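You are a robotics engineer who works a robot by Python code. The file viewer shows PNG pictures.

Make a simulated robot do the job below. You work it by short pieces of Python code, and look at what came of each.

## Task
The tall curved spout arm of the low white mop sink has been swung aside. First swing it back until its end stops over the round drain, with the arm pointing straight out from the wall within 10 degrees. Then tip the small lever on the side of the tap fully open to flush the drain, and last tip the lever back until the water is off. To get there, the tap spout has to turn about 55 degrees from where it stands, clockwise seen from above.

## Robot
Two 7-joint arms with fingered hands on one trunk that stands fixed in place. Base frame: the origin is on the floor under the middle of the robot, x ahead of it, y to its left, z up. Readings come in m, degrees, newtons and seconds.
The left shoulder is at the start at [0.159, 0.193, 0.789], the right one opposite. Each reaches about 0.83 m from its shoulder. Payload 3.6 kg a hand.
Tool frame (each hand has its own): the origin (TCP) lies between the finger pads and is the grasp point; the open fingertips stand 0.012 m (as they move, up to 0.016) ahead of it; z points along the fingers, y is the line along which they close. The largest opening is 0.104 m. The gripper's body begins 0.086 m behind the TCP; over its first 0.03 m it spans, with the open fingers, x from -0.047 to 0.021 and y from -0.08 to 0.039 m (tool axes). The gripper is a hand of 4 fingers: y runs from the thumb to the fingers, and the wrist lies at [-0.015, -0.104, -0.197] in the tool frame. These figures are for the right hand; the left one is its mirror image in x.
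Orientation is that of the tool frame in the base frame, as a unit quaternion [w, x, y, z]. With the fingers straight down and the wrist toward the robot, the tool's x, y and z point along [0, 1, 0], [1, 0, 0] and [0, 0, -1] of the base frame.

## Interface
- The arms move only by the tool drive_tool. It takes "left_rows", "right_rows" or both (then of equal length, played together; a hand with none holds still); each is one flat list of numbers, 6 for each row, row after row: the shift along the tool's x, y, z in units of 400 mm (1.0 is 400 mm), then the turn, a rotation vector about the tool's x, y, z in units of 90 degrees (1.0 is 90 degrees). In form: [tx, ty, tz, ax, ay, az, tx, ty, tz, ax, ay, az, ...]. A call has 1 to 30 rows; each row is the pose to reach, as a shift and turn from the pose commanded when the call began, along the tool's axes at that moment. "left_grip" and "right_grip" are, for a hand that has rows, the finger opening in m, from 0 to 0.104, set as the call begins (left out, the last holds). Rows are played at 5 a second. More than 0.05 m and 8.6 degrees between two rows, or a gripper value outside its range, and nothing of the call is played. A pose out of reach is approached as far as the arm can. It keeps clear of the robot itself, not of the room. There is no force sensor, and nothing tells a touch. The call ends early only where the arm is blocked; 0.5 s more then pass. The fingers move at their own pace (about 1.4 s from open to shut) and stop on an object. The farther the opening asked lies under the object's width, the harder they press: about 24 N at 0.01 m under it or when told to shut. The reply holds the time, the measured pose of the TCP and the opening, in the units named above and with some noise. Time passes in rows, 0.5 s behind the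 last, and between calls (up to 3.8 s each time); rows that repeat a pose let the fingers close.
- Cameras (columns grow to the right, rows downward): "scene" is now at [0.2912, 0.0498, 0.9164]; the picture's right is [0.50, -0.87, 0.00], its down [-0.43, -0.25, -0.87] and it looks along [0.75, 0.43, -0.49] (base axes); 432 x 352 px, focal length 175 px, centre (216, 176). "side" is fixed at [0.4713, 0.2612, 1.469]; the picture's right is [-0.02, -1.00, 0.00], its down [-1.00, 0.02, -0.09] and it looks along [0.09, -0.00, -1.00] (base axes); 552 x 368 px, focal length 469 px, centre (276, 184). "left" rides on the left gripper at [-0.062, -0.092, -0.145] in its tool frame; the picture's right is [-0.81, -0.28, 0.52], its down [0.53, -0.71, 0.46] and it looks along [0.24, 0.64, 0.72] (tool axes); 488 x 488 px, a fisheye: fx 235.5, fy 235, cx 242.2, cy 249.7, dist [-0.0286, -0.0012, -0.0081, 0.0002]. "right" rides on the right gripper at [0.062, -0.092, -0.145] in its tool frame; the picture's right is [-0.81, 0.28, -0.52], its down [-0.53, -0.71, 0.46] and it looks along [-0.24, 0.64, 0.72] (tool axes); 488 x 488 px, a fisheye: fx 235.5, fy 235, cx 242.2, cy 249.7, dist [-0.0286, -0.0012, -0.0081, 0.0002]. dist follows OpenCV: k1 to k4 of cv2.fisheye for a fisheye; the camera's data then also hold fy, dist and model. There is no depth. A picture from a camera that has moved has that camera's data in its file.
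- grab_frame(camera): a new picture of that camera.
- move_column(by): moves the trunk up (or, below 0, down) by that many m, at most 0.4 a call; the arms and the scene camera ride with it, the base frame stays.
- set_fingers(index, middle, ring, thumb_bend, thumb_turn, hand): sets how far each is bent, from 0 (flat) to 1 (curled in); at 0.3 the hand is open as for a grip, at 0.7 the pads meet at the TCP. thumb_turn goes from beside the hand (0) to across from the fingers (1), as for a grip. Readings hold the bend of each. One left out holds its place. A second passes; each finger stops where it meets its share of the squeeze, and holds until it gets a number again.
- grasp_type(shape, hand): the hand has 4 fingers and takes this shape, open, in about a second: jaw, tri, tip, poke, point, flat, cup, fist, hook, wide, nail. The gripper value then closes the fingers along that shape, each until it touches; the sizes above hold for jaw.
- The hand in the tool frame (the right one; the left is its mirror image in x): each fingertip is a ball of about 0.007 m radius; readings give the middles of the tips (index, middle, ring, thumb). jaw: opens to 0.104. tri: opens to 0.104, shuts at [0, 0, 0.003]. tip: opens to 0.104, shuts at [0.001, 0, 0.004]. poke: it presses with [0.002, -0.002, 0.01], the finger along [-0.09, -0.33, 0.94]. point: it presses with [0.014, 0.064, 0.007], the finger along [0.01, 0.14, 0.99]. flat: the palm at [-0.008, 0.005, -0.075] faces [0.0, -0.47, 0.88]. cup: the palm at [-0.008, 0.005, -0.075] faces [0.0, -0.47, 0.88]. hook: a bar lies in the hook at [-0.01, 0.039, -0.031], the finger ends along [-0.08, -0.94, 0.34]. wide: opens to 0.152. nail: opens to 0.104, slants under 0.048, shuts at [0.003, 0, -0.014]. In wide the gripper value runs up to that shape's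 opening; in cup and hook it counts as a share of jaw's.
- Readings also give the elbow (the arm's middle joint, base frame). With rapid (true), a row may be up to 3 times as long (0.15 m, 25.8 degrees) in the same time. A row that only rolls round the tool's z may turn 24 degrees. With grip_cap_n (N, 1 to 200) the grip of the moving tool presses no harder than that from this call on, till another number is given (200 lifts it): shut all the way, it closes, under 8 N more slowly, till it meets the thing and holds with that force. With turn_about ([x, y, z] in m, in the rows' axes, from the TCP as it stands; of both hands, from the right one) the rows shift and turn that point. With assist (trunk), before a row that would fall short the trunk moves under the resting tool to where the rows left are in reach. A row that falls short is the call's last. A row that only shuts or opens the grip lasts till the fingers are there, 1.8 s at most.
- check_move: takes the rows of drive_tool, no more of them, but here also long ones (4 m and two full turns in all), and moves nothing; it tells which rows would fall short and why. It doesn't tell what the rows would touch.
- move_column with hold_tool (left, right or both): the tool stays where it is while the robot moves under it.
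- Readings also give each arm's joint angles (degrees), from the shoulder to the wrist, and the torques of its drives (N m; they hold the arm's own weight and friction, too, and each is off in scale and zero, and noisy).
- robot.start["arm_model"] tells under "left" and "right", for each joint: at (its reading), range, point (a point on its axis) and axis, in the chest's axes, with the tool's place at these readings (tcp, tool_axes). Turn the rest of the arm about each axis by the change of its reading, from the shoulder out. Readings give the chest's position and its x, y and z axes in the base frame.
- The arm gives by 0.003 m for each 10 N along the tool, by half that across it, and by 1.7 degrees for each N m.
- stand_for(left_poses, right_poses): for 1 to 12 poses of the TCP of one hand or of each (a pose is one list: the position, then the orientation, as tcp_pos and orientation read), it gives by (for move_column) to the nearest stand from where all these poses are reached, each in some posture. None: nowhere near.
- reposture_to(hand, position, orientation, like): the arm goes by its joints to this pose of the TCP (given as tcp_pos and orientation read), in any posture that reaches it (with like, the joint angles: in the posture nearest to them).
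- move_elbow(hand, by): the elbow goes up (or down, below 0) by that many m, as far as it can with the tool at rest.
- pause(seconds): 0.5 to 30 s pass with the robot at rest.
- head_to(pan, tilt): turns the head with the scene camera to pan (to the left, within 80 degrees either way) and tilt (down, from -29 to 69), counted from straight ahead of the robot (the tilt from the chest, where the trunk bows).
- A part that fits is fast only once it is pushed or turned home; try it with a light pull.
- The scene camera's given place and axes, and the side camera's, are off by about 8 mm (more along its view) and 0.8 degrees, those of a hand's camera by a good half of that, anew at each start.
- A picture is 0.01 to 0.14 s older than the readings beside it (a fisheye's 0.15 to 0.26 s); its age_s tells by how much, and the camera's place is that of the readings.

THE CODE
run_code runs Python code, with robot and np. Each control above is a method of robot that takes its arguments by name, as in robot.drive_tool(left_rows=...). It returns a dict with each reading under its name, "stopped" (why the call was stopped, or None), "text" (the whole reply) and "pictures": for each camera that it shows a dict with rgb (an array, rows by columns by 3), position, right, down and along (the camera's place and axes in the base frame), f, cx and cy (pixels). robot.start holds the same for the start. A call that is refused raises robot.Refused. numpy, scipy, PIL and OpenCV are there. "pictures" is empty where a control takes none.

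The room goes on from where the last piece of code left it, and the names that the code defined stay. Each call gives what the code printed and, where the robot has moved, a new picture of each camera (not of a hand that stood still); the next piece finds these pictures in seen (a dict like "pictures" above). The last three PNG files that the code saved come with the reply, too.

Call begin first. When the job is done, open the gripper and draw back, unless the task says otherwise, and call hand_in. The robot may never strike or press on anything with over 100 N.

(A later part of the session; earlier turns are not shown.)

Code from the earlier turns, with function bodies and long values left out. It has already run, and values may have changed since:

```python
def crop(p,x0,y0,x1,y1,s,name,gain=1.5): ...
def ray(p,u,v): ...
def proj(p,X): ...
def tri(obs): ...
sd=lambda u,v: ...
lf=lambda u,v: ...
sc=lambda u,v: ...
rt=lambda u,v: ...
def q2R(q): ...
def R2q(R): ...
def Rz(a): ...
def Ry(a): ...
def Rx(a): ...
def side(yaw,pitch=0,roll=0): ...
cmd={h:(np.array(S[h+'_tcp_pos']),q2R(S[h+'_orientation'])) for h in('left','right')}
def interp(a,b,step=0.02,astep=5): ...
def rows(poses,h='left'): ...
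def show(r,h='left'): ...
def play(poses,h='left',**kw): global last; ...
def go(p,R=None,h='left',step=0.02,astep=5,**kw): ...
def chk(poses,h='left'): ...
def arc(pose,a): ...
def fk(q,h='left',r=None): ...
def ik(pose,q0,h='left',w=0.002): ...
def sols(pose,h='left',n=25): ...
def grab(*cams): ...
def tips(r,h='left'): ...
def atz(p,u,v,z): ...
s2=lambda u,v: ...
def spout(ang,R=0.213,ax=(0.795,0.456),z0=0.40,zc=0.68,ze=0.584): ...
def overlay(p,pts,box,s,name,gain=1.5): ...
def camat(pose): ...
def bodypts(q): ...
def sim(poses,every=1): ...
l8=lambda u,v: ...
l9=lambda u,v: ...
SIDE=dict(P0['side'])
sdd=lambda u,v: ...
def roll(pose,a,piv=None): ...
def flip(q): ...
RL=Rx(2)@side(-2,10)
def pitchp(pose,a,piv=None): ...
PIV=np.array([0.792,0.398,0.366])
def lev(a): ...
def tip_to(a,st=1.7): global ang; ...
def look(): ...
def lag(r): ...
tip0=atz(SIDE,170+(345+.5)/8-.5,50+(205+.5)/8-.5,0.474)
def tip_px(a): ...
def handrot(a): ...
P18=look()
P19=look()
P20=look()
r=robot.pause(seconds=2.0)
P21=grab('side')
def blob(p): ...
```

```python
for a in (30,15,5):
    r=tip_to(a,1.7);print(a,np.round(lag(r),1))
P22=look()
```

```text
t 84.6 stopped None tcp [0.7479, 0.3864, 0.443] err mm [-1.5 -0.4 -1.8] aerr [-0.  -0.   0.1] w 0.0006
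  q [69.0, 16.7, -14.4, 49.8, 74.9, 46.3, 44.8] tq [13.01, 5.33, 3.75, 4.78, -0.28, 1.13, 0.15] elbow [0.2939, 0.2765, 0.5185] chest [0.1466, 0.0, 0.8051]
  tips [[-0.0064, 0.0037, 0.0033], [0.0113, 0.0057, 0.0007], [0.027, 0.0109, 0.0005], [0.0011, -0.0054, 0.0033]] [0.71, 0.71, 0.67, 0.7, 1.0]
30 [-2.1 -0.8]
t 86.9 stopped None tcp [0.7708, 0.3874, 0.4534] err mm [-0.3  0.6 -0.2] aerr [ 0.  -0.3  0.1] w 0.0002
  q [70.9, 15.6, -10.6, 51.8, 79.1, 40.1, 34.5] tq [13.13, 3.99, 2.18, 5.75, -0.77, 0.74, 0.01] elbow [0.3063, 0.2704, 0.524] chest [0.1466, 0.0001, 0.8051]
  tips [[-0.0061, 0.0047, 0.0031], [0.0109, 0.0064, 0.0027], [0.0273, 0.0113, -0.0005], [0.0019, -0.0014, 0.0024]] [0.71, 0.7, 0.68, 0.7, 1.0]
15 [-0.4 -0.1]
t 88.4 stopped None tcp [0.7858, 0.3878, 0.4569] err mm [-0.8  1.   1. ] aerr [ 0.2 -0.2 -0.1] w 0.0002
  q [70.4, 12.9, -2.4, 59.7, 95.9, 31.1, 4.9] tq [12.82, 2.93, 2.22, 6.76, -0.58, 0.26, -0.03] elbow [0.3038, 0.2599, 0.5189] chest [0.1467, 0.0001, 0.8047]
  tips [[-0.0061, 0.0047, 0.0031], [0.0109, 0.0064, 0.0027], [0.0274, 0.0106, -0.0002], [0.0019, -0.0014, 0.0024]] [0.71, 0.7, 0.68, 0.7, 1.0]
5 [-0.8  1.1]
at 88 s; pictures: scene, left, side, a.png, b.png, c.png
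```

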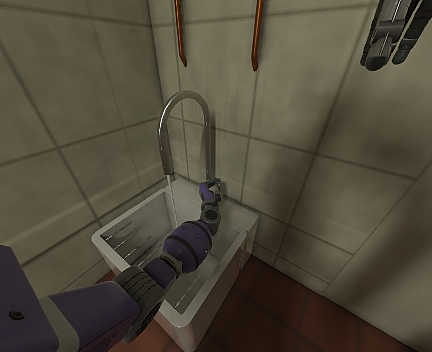

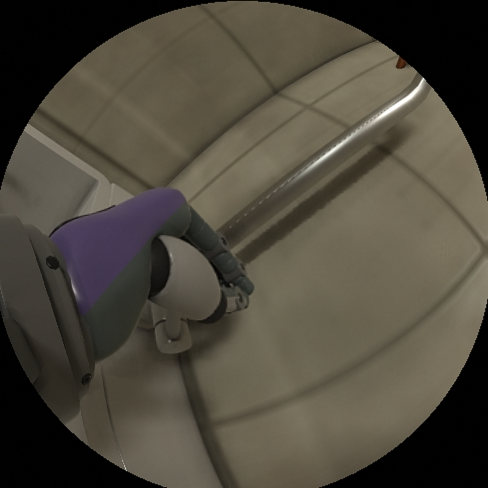

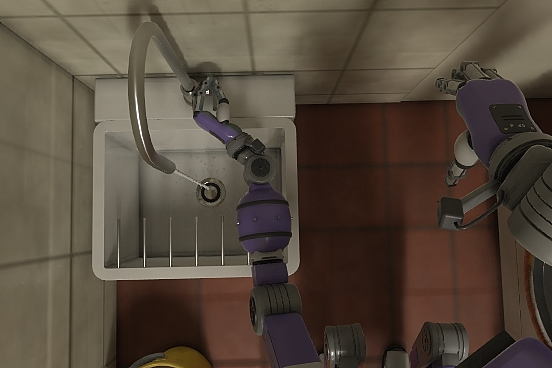

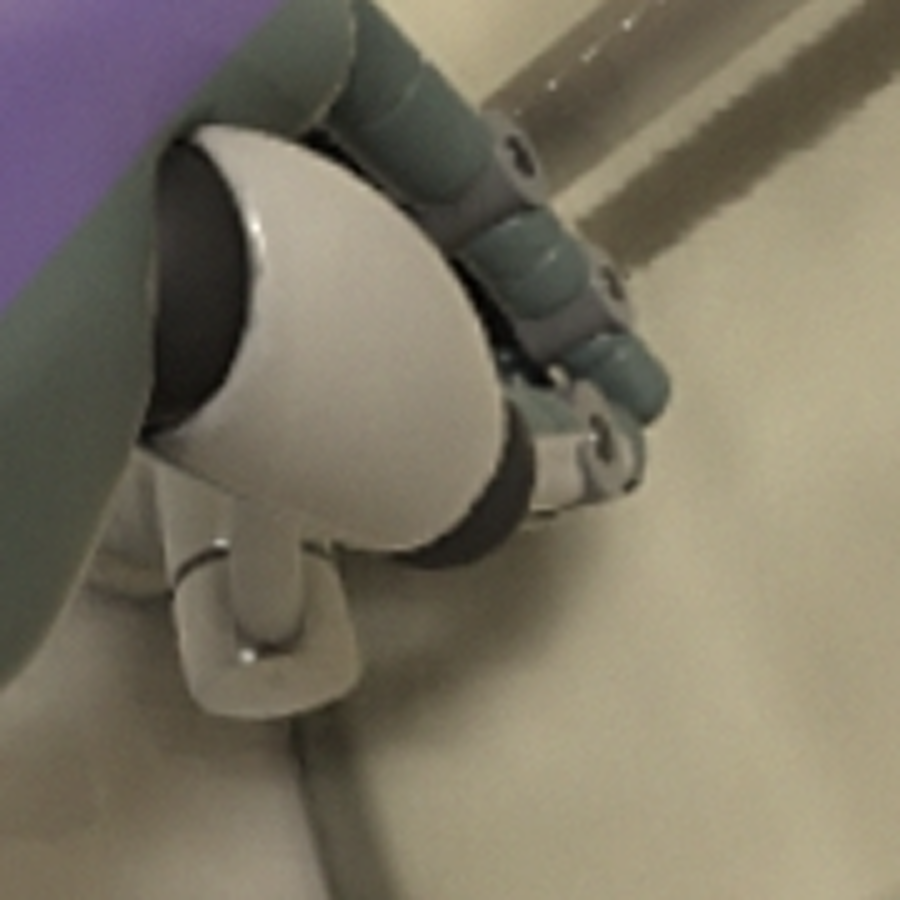

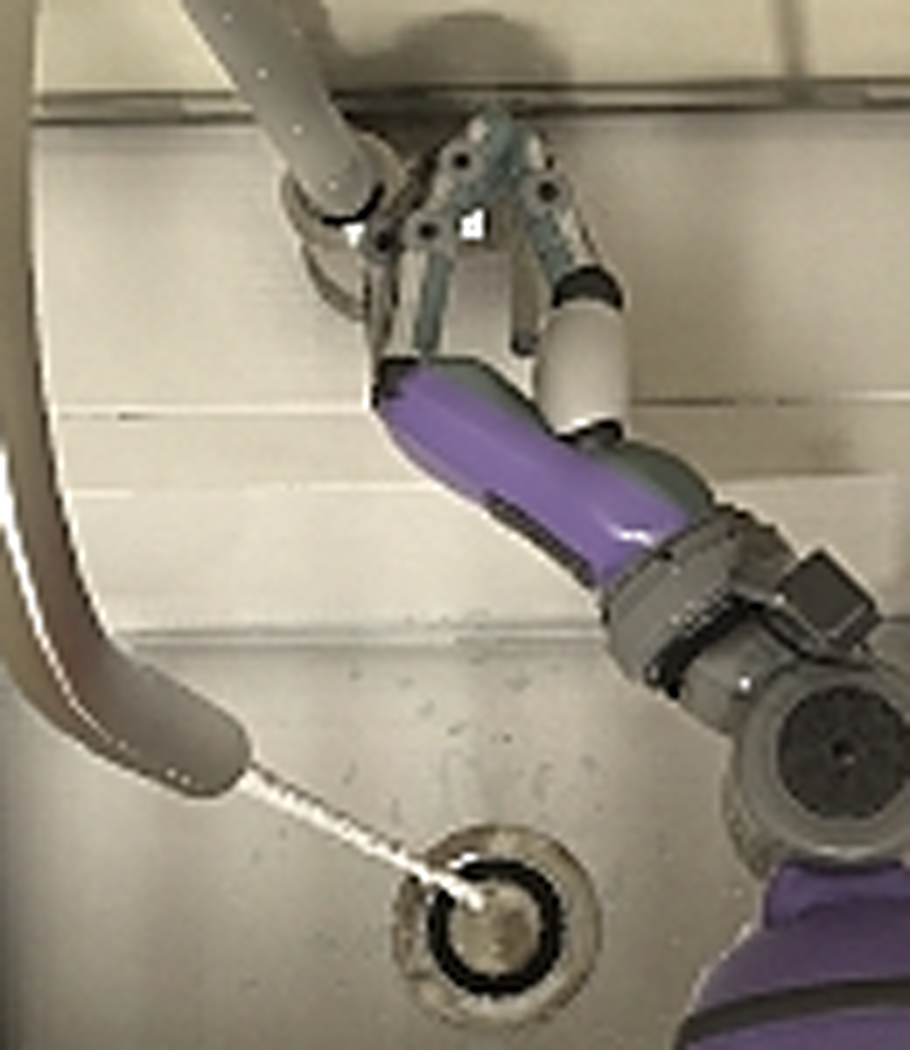

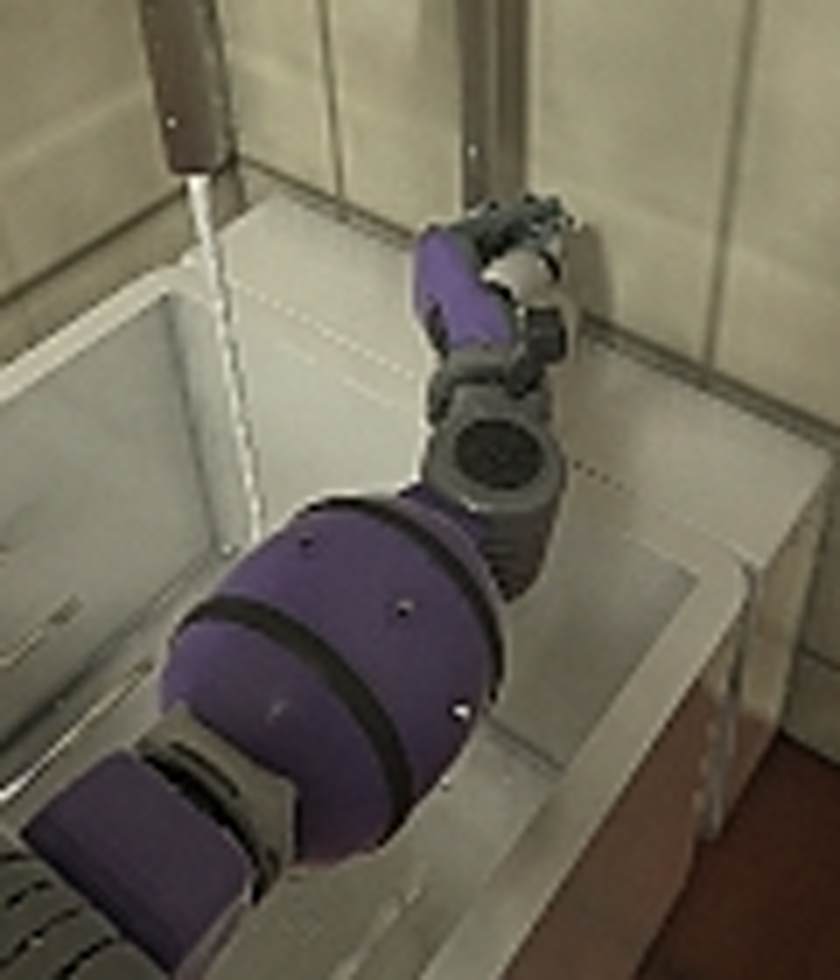

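```python
def axd(a): return Ry(-a)@np.array([0,0,1.])
def tand(a): return Ry(-a)@np.array([1.,0,0])
def push(a,gap=0.0,rad=0.088,y=0.386):
    Rh=Ry(-(4+max(a,0)*14/39))@RL
    c=PIV+rad*axd(a);c[1]=y
    return (c-gap*tand(a)-Rh@np.array([-0.002,0,0.0135]),Rh)
p,R=cmd['left']
B1=(p+0.08*axd(39),R)
B3=push(39,0.014)
B2=(B3[0]+0.062*axd(39),B3[1])
pp=interp(cmd['left'],B1,0.012)+interp(B1,B2,0.015)+interp(B2,B3,0.012)
sim(pp,2);chk(pp)
r=play(interp(cmd['left'],B1,0.012),left_grip=0.012,grip_cap_n=30)
r=play(interp(B1,B2,0.015),left_grip=0.0)
print(r['left_fingertips'])
P23=look()
```

```text
[0.779 0.387 0.465] [ 68.  13.  -1.  64. 100.  31.  -0.] 0.0 elb [0.3  0.26 0.52] wr [0.58 0.29 0.46] spout 0.021 zmin 0.403
[0.765 0.387 0.483] [ 65.  13.   1.  73. 108.  31. -10.] 0.0 elb [0.28 0.26 0.51] wr [0.56 0.29 0.48] spout 0.034 zmin 0.421
[0.751 0.387 0.5  ] [ 62.  13.   1.  81. 116.  33. -18.] 0.0 elb [0.26 0.27 0.5 ] wr [0.55 0.29 0.5 ] spout 0.044 zmin 0.439
[0.736 0.387 0.518] [ 59.  15.   1.  88. 122.  36. -24.] 0.0 elb [0.25 0.27 0.5 ] wr [0.54 0.29 0.52] spout 0.053 zmin 0.44
[0.715 0.387 0.502] [ 55.  14.   2.  86. 108.  33.  -9.] 0.0 elb [0.23 0.27 0.49] wr [0.52 0.29 0.49] spout 0.068 zmin 0.425
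[0.695 0.387 0.486] [51. 15. -0. 84. 95. 35. 10.] 0.0 elb [0.21 0.27 0.49] wr [0.5  0.29 0.45] spout 0.081 zmin 0.394
[0.674 0.386 0.47 ] [49. 18. -4. 81. 85. 40. 26.] 0.0 elb [0.2  0.29 0.49] wr [0.48 0.29 0.42] spout 0.096 zmin 0.363
[0.687 0.386 0.454] [53. 18. -7. 74. 82. 42. 31.] 0.0 elb [0.22 0.28 0.5 ] wr [0.49 0.29 0.41] spout 0.091 zmin 0.347
[0.7   0.386 0.438] [57. 18. -9. 66. 79. 44. 37.] 0.0 elb [0.24 0.28 0.5 ] wr [0.5  0.29 0.39] spout 0.08 zmin 0.331
[0.713 0.386 0.422] [ 61.  17. -12.  57.  76.  46.  43.] 0.0 elb [0.26 0.28 0.51] wr [0.52 0.29 0.38] spout 0.07 zmin 0.315
every row is in reach
left fingertips at the last pose, as now bent (base frame): [[0.715, 0.391, 0.428], [0.717, 0.394, 0.412], [0.717, 0.399, 0.395], [0.715, 0.385, 0.42]]
t 90.2 stopped None tcp [0.7371, 0.3873, 0.518] err mm [ 0.8  0.5 -0. ] aerr [ 0.1 -0.  -0.1] w 0.0129
  q [59.0, 13.5, 2.7, 87.3, 121.9, 34.1, -25.8] tq [10.32, 4.24, 2.2, 6.79, -0.58, -0.12, -0.04] elbow [0.25, 0.2678, 0.4968] chest [0.1468, 0.0001, 0.8047]
t 91.8 stopped None tcp [0.6726, 0.3866, 0.4717] err mm [-1.   0.1  1.8] aerr [-0.1 -0.1 -0.1] w 0.0
  q [48.9, 15.3, -1.0, 81.2, 82.0, 37.6, 26.1] tq [8.74, 4.5, 2.47, 6.37, -0.79, 0.6, 0.02] elbow [0.1954, 0.2749, 0.4882] chest [0.1466, 0.0001, 0.8053]
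[[-0.0083, 0.0043, 0.005], [0.0099, 0.002, 0.0028], [0.028, 0.0035, 0.0006], [0.0003, -0.0004, 0.0007]]
at 92 s; pictures: scene, left, side, a.png, b.png, c.png
```

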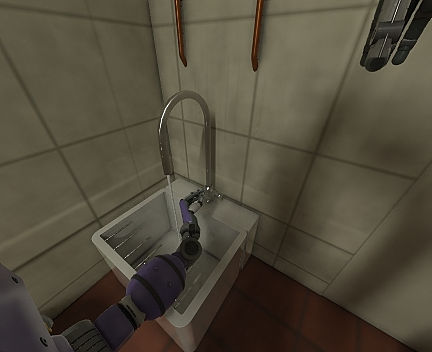

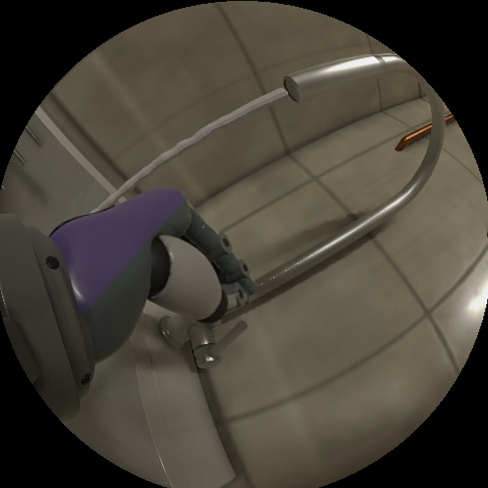

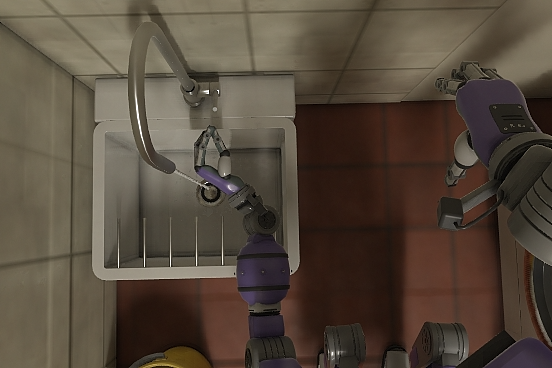

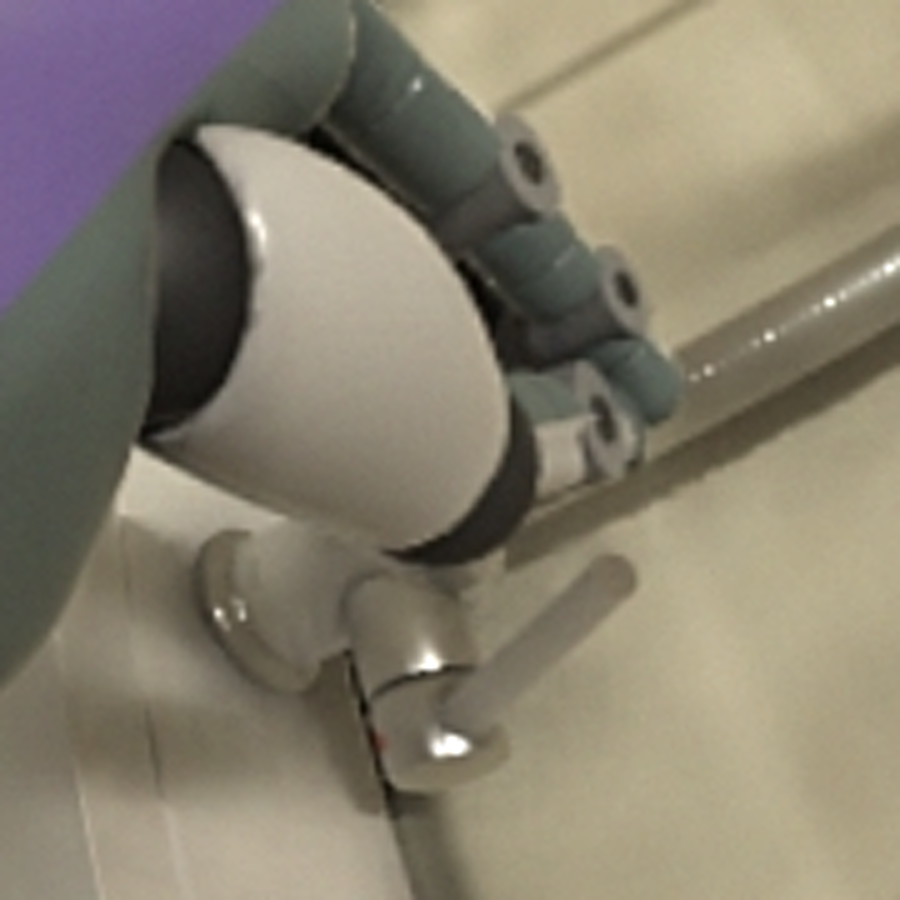

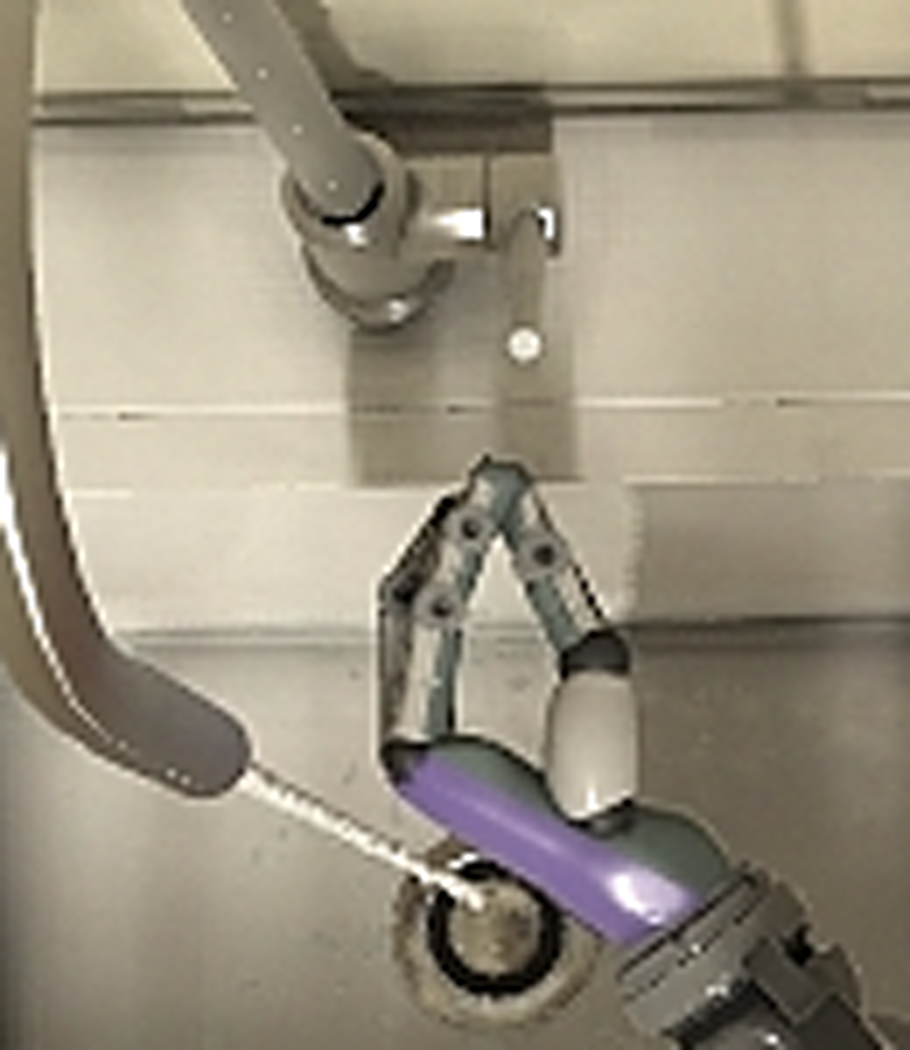

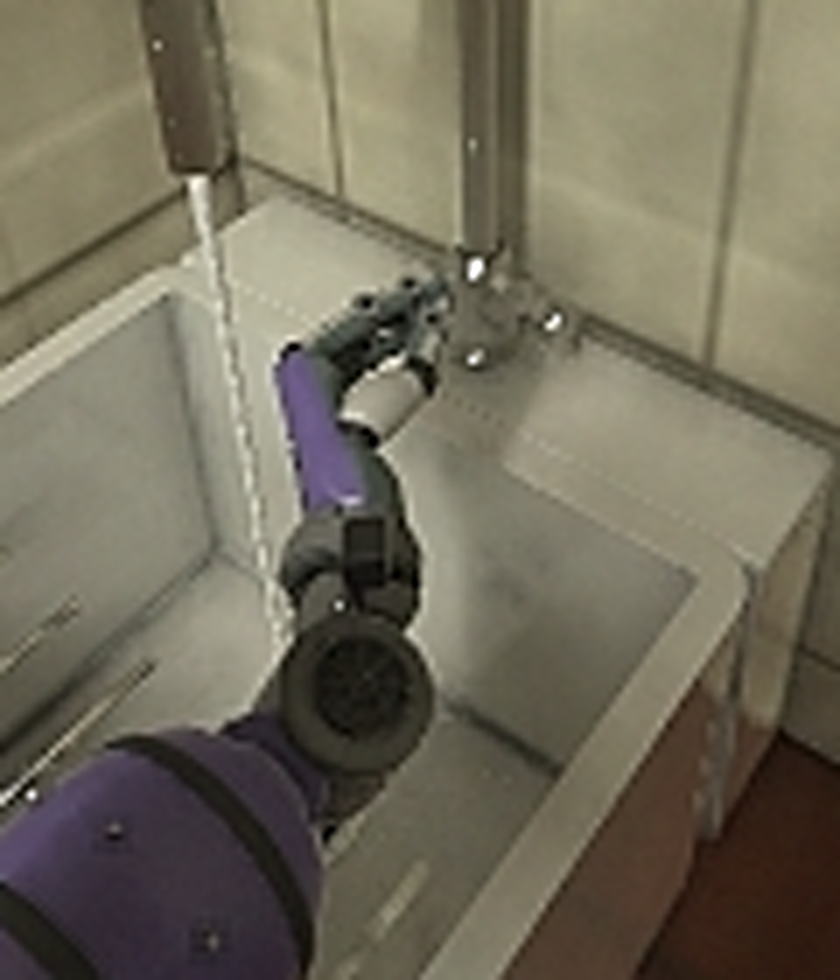

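```python
r=robot.grasp_type(shape='fist',hand='left');last=r;show(r);print(r['left_fingertips'],r['left_bend'])
r=robot.pause(seconds=0.5);last=r;print(r['left_fingertips'],r['left_bend'])
P24=look()
SIDE2=dict(SIDE);SIDE2['position']=SIDE['position']-np.array([0.003,0.003,0])
p,R=np.array(r['left_tcp_pos']),q2R(r['left_orientation'])
pp_=dict(SIDE2);pp_['rgb']=P24['side']['rgb']
overlay(pp_,[p+R@np.array([-0.006,y,z]) for y in (-0.02,0,0.02,0.04) for z in (0,-0.02,-0.04)],(175,100,255,190),10,'b.png')
```

```text
t 93.4 stopped None tcp [0.6728, 0.3868, 0.472] err mm [-0.8  0.3  2.1] aerr [-0.1 -0.1 -0.1] w 0.0
  q [48.9, 15.3, -1.0, 81.3, 82.1, 37.5, 26.0] tq [8.07, 3.8, 2.63, 6.37, -0.72, 0.5, 0.01] elbow [0.1954, 0.2749, 0.4882] chest [0.1466, 0.0001, 0.8053]
[[-0.0059, -0.0046, -0.0578], [0.01, -0.0083, -0.0521], [0.0254, -0.011, -0.0561], [-0.0213, 0.0211, -0.0203]] [0.99, 0.96, 0.96, 0.89, 0.65]
[[-0.0057, -0.0053, -0.058], [0.0099, -0.0073, -0.0576], [0.0257, -0.0099, -0.063], [-0.0198, 0.0183, -0.0191]] [1.0, 1.0, 1.0, 0.85, 0.84]
at 94 s; pictures: scene, left, side, a.png, c.png, b.png
```

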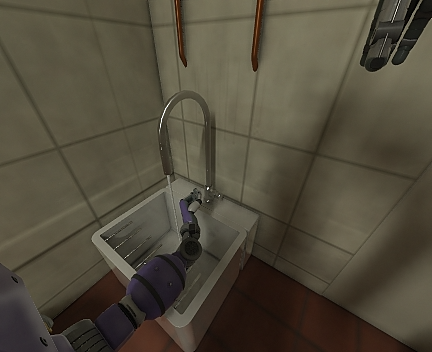

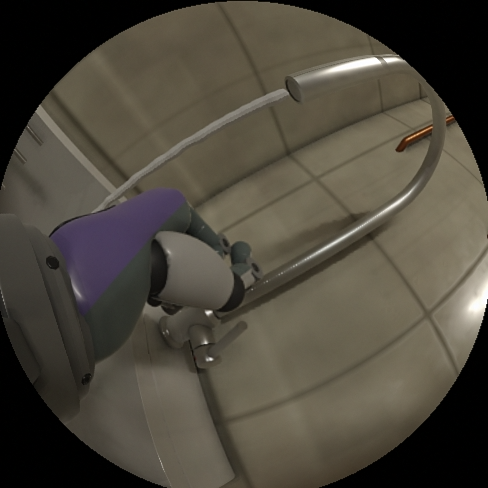

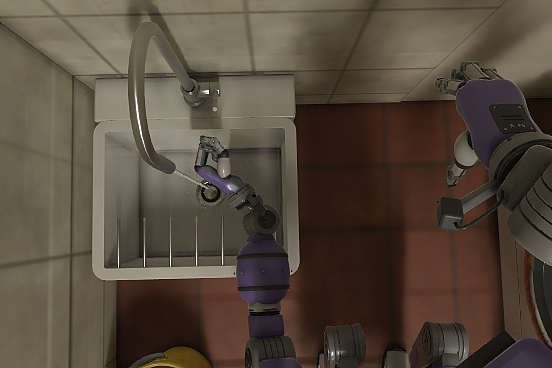

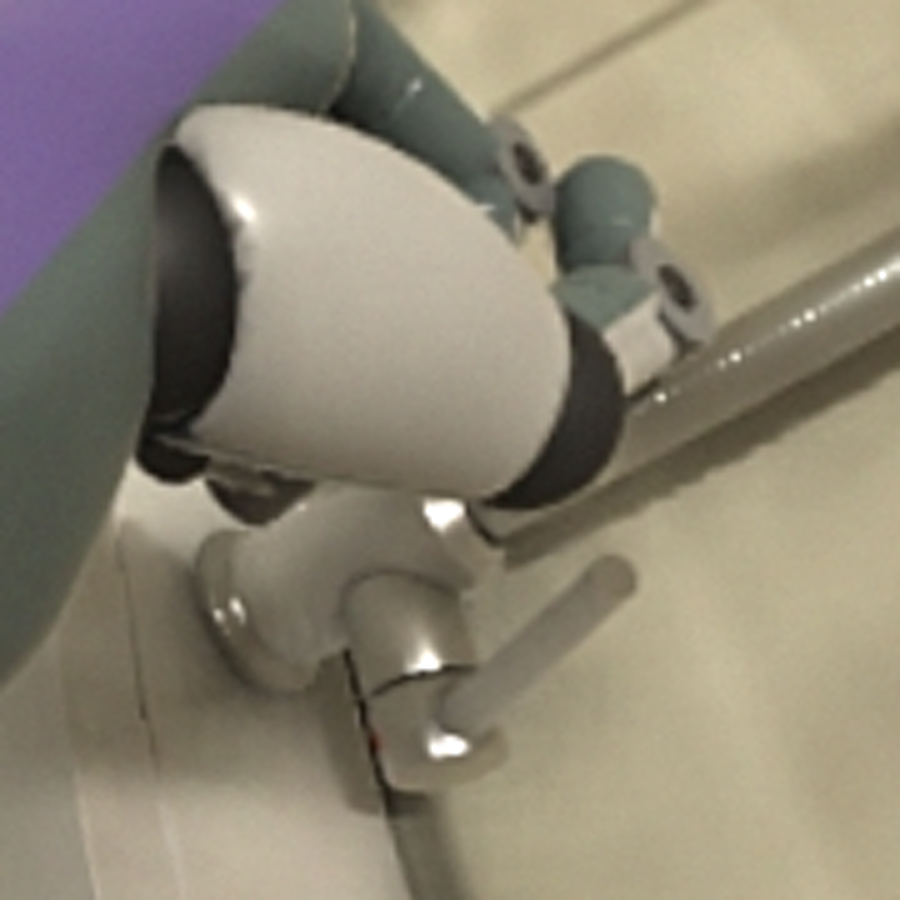

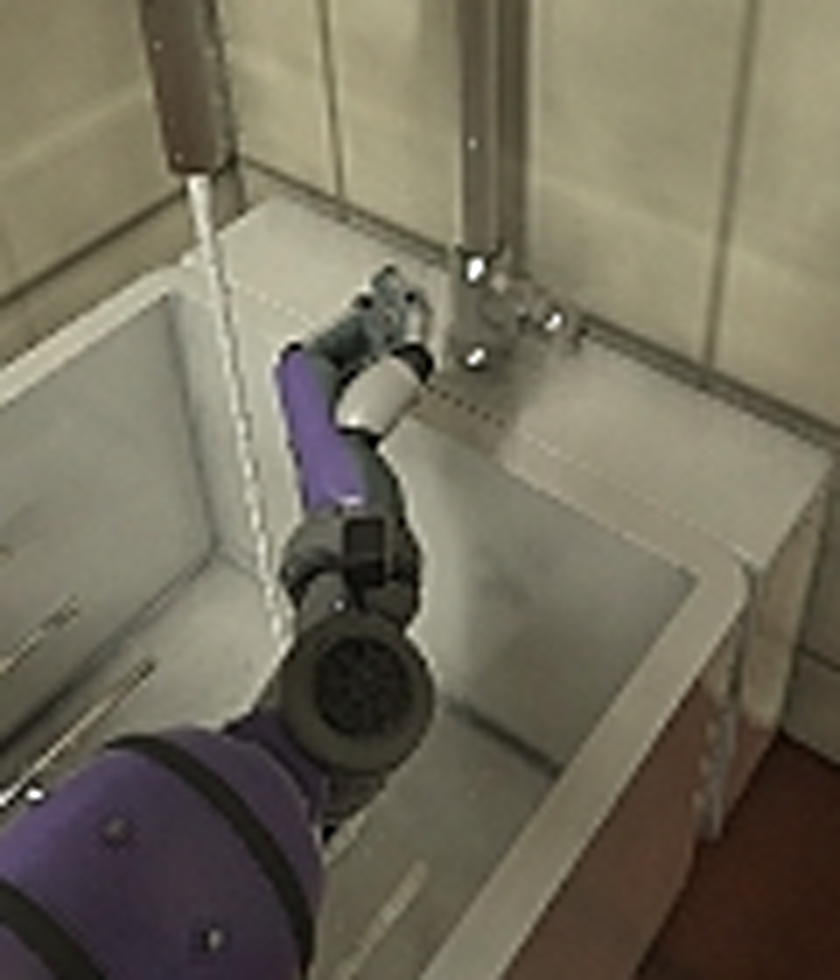

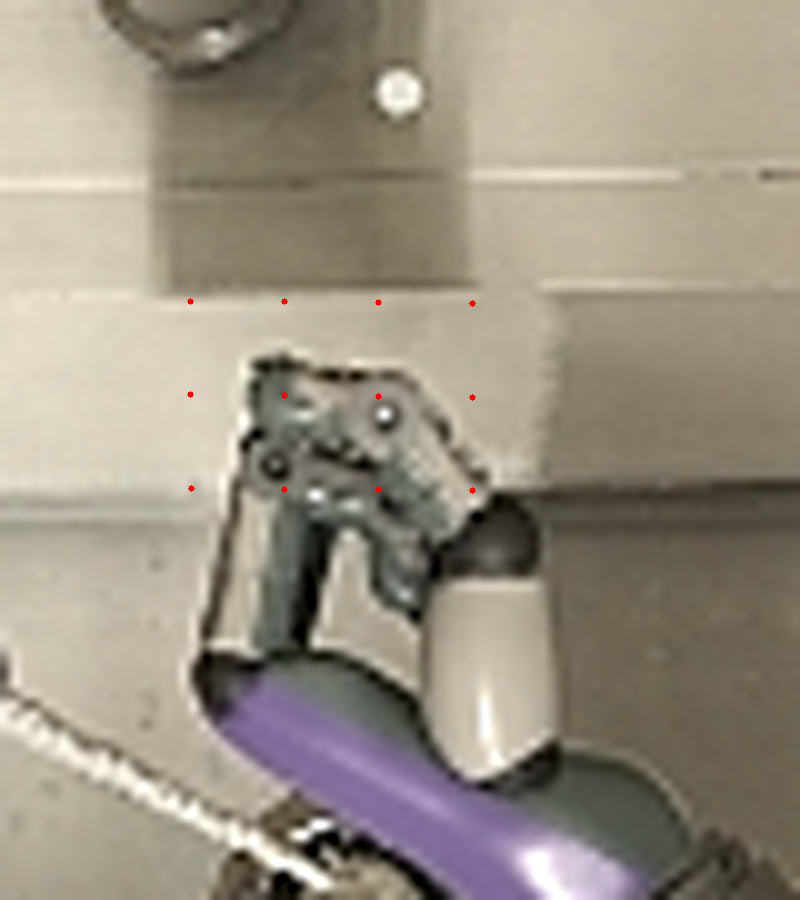

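```python
RP=side(-4,8)
TH=np.array([-0.0195,0.010,-0.021])
def push(a,gap=0.0,rad=0.088,y=0.386):
    c=PIV+rad*axd(a)-(0.0125+gap)*tand(a);c[1]=y
    return (c-RP@TH,RP)
B3=push(39,0.012)
B2b=(B3[0]+np.array([-0.025,0,0.004]),RP)
pp=interp(cmd['left'],B2b,0.015)+interp(B2b,B3,0.008)
full=pp+[push(a) for a in (39,30,20,10,0,-3)]
sim(full);chk(full)
r=play(pp);print(r['left_fingertips'])
P25=look()
```

```text
[0.68  0.385 0.458] [50. 15. -1. 80. 84. 36. 23.] 0.0 elb [0.2  0.27 0.49] wr [0.48 0.29 0.42] spout 0.098 zmin 0.361
[0.686 0.383 0.447] [51. 14. -0. 78. 86. 34. 20.] 0.0 elb [0.21 0.27 0.49] wr [0.49 0.29 0.42] spout 0.094 zmin 0.36
[0.692 0.381 0.435] [52. 13.  0. 77. 88. 32. 16.] 0.0 elb [0.21 0.26 0.49] wr [0.49 0.29 0.42] spout 0.09 zmin 0.358
[0.698 0.379 0.424] [53. 12.  1. 75. 90. 31. 13.] 0.0 elb [0.22 0.26 0.49] wr [0.49 0.29 0.42] spout 0.086 zmin 0.356
[0.704 0.377 0.412] [54. 12.  1. 74. 93. 29.  9.] 0.0 elb [0.22 0.26 0.49] wr [0.5  0.28 0.41] spout 0.083 zmin 0.355
[0.71  0.375 0.401] [55. 11.  2. 72. 96. 28.  4.] 0.0 elb [0.23 0.25 0.49] wr [0.51 0.28 0.41] spout 0.08 zmin 0.353
[0.716 0.375 0.4  ] [56. 11.  1. 70. 95. 28.  5.] 0.0 elb [0.24 0.25 0.49] wr [0.51 0.28 0.41] spout 0.075 zmin 0.352
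[0.722 0.375 0.399] [58. 11.  1. 68. 94. 28.  7.] 0.0 elb [0.24 0.25 0.49] wr [0.52 0.28 0.41] spout 0.071 zmin 0.351
[0.729 0.375 0.398] [59. 12.  0. 66. 93. 29.  8.] 0.0 elb [0.25 0.26 0.5 ] wr [0.52 0.28 0.41] spout 0.067 zmin 0.35
[0.735 0.375 0.397] [61. 12. -1. 64. 92. 29.  9.] 0.0 elb [0.26 0.26 0.5 ] wr [0.53 0.28 0.41] spout 0.063 zmin 0.349
[0.744 0.375 0.404] [62. 11. -0. 64. 94. 28.  7.] 0.0 elb [0.26 0.25 0.5 ] wr [0.54 0.28 0.42] spout 0.056 zmin 0.357
[0.755 0.375 0.414] [64. 11.  0. 63. 95. 28.  5.] 0.0 elb [0.27 0.25 0.5 ] wr [0.55 0.28 0.43] spout 0.047 zmin 0.366
[0.767 0.375 0.422] [66. 11.  1. 62. 96. 27.  3.] 0.0 elb [0.29 0.25 0.51] wr [0.56 0.28 0.43] spout 0.036 zmin 0.375
[0.782 0.375 0.428] [69. 11.  0. 58. 96. 27.  3.] 0.0 elb [0.3  0.25 0.52] wr [0.58 0.28 0.44] spout 0.025 zmin 0.381
[0.797 0.375 0.432] [73. 11. -1. 54. 94. 28.  6.] 0.0 elb [0.32 0.25 0.53] wr [0.59 0.28 0.44] spout 0.014 zmin 0.384
[0.801 0.375 0.432] [74. 11. -2. 52. 93. 28.  7.] 0.0 elb [0.32 0.25 0.53] wr [0.6  0.28 0.44] spout 0.011 zmin 0.385
every row is in reach
left fingertips at the last pose, as now bent (base frame): [[0.745, 0.374, 0.446], [0.743, 0.372, 0.43], [0.735, 0.37, 0.416], [0.787, 0.394, 0.455]]
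t 96.4 stopped None tcp [0.735, 0.3758, 0.3978] err mm [0.1 1.  1.1] aerr [ 0.1 -0.3  0. ] w 0.0957
  q [60.7, 12.6, -1.9, 64.4, 93.5, 29.8, 9.6] tq [10.64, 3.11, 2.38, 6.48, -0.55, 0.31, -0.04] elbow [0.2581, 0.2619, 0.4979] chest [0.1467, -0.0005, 0.803]
[[-0.0057, -0.0053, -0.058], [0.0099, -0.0073, -0.0576], [0.0257, -0.0099, -0.063], [-0.0197, 0.0172, -0.0193]]
at 96 s; pictures: scene, left, side, a.png, b.png, c.png
```

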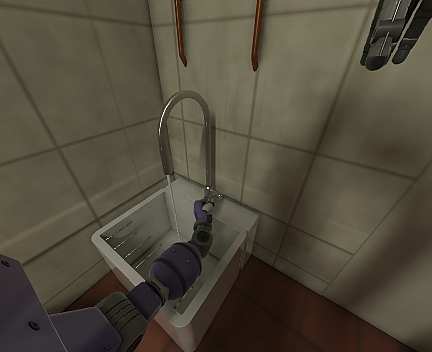

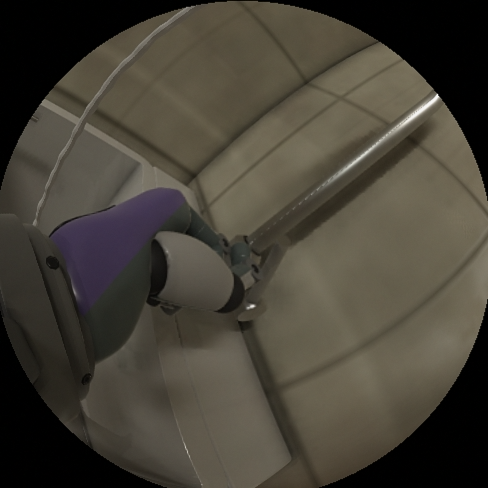

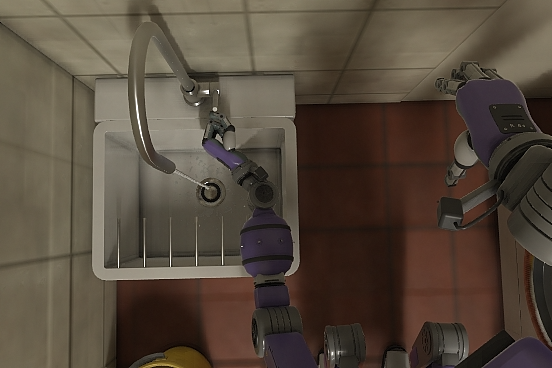

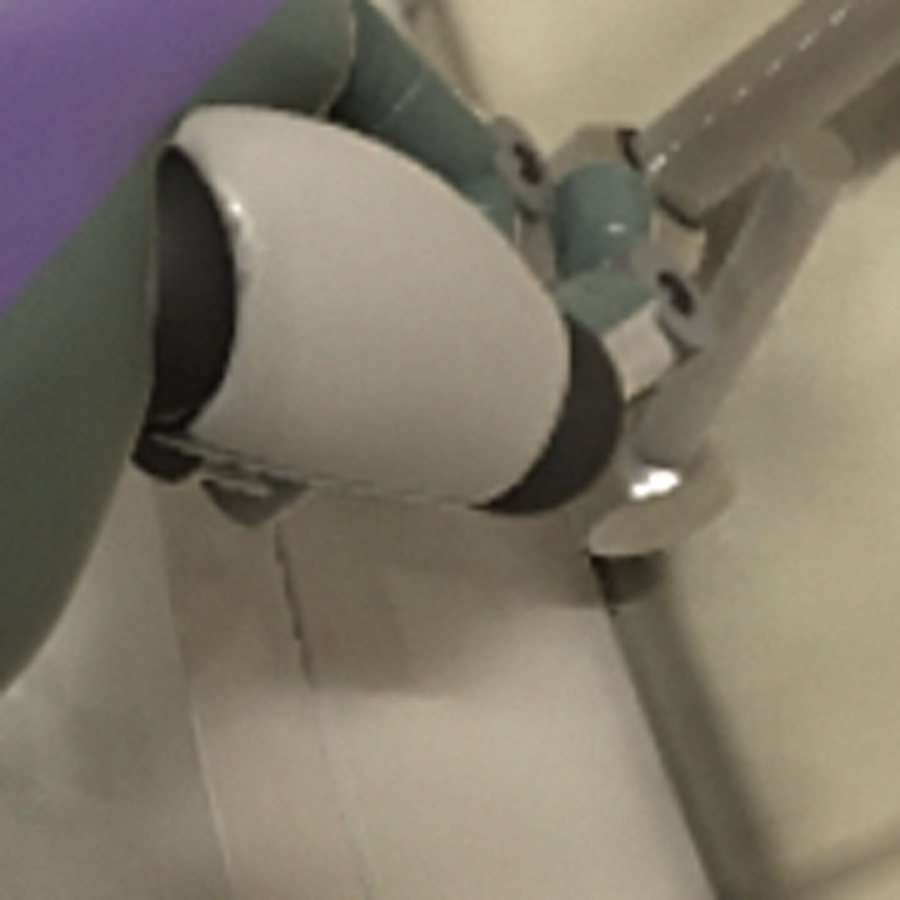

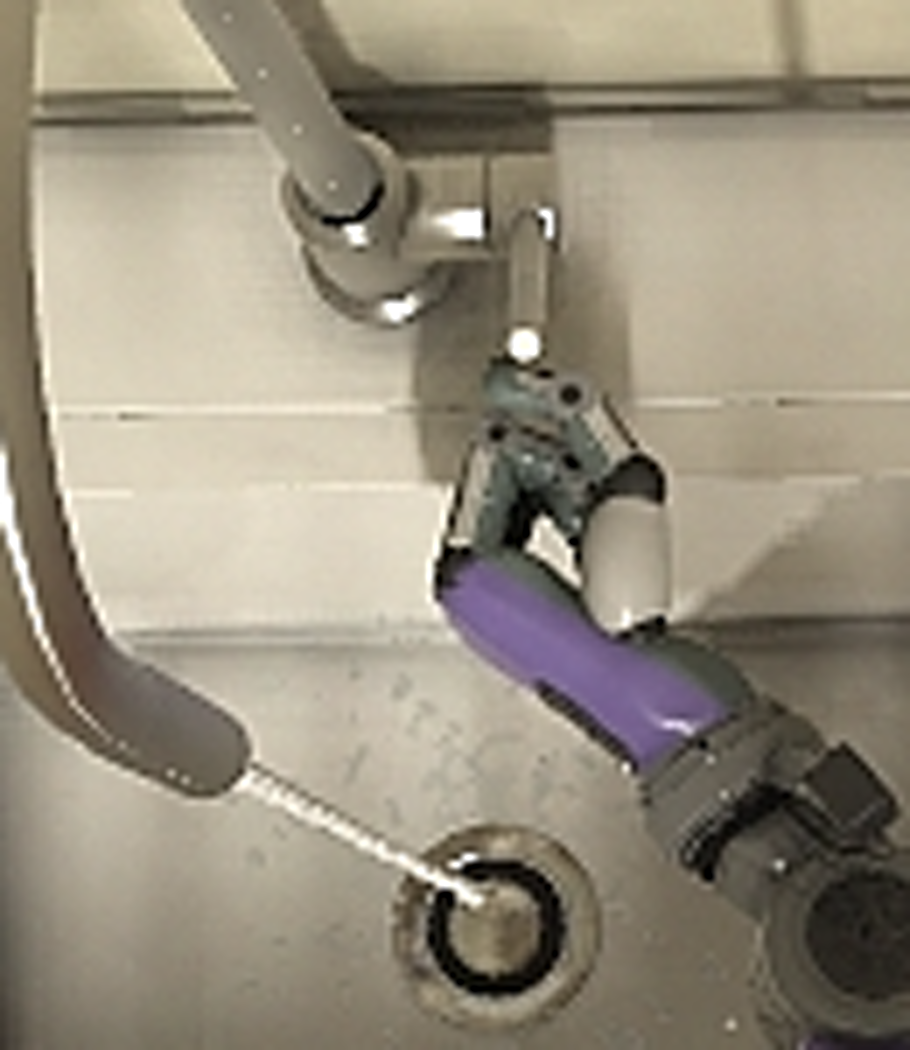

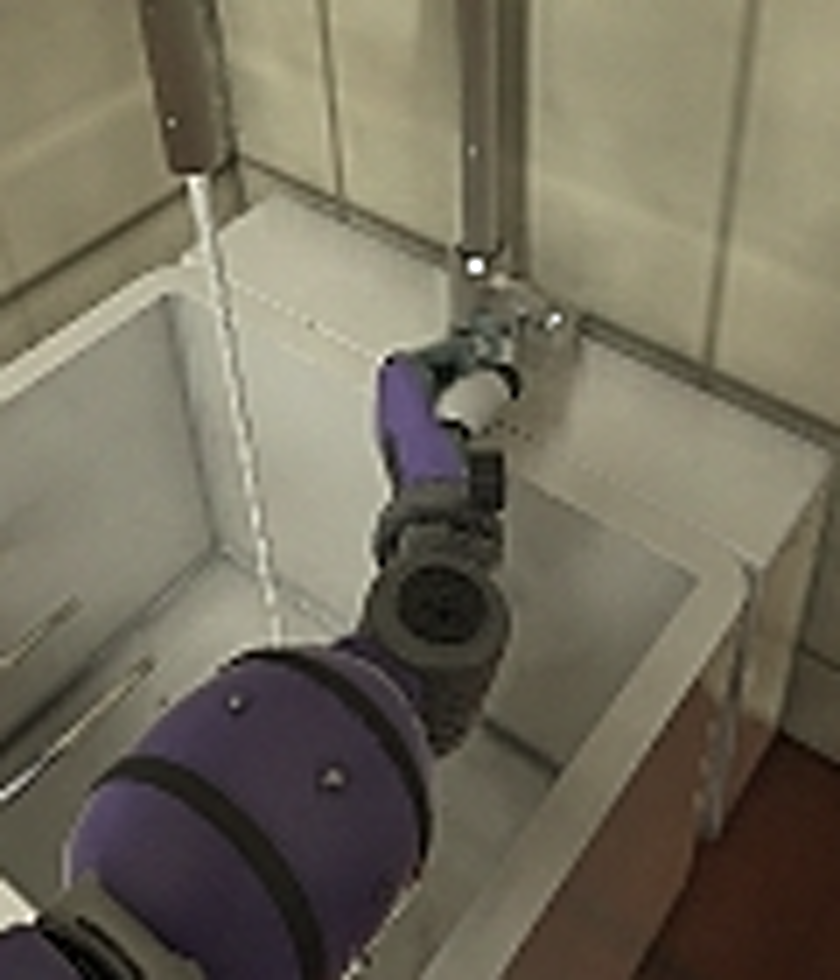

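```python
RP=side(3,8)
pp=interp(cmd['left'],push(39,0.008,y=0.387),0.004,3)+[push(39,0.004,y=0.387)]+[push(a,y=0.387) for a in np.arange(39,17.9,-1.75)]
r=play(pp);print(r['left_fingertips'])
P26=look()
```

```text
t 100.3 stopped None tcp [0.7675, 0.3797, 0.4214] err mm [-4.   1.7 -2.2] aerr [-0.3 -0.1  0.3] w 0.0957
  q [69.4, 8.9, -1.2, 57.9, 96.1, 36.6, 3.7] tq [16.41, 2.73, 0.69, 8.39, -1.14, -0.25, -0.11] elbow [0.301, 0.2393, 0.5143] chest [0.1467, -0.0004, 0.803]
[[-0.0057, -0.0053, -0.058], [0.0099, -0.0073, -0.0576], [0.0257, -0.0099, -0.063], [-0.019, 0.018, -0.0198]]
at 100 s; pictures: scene, left, side, a.png, b.png, c.png
```

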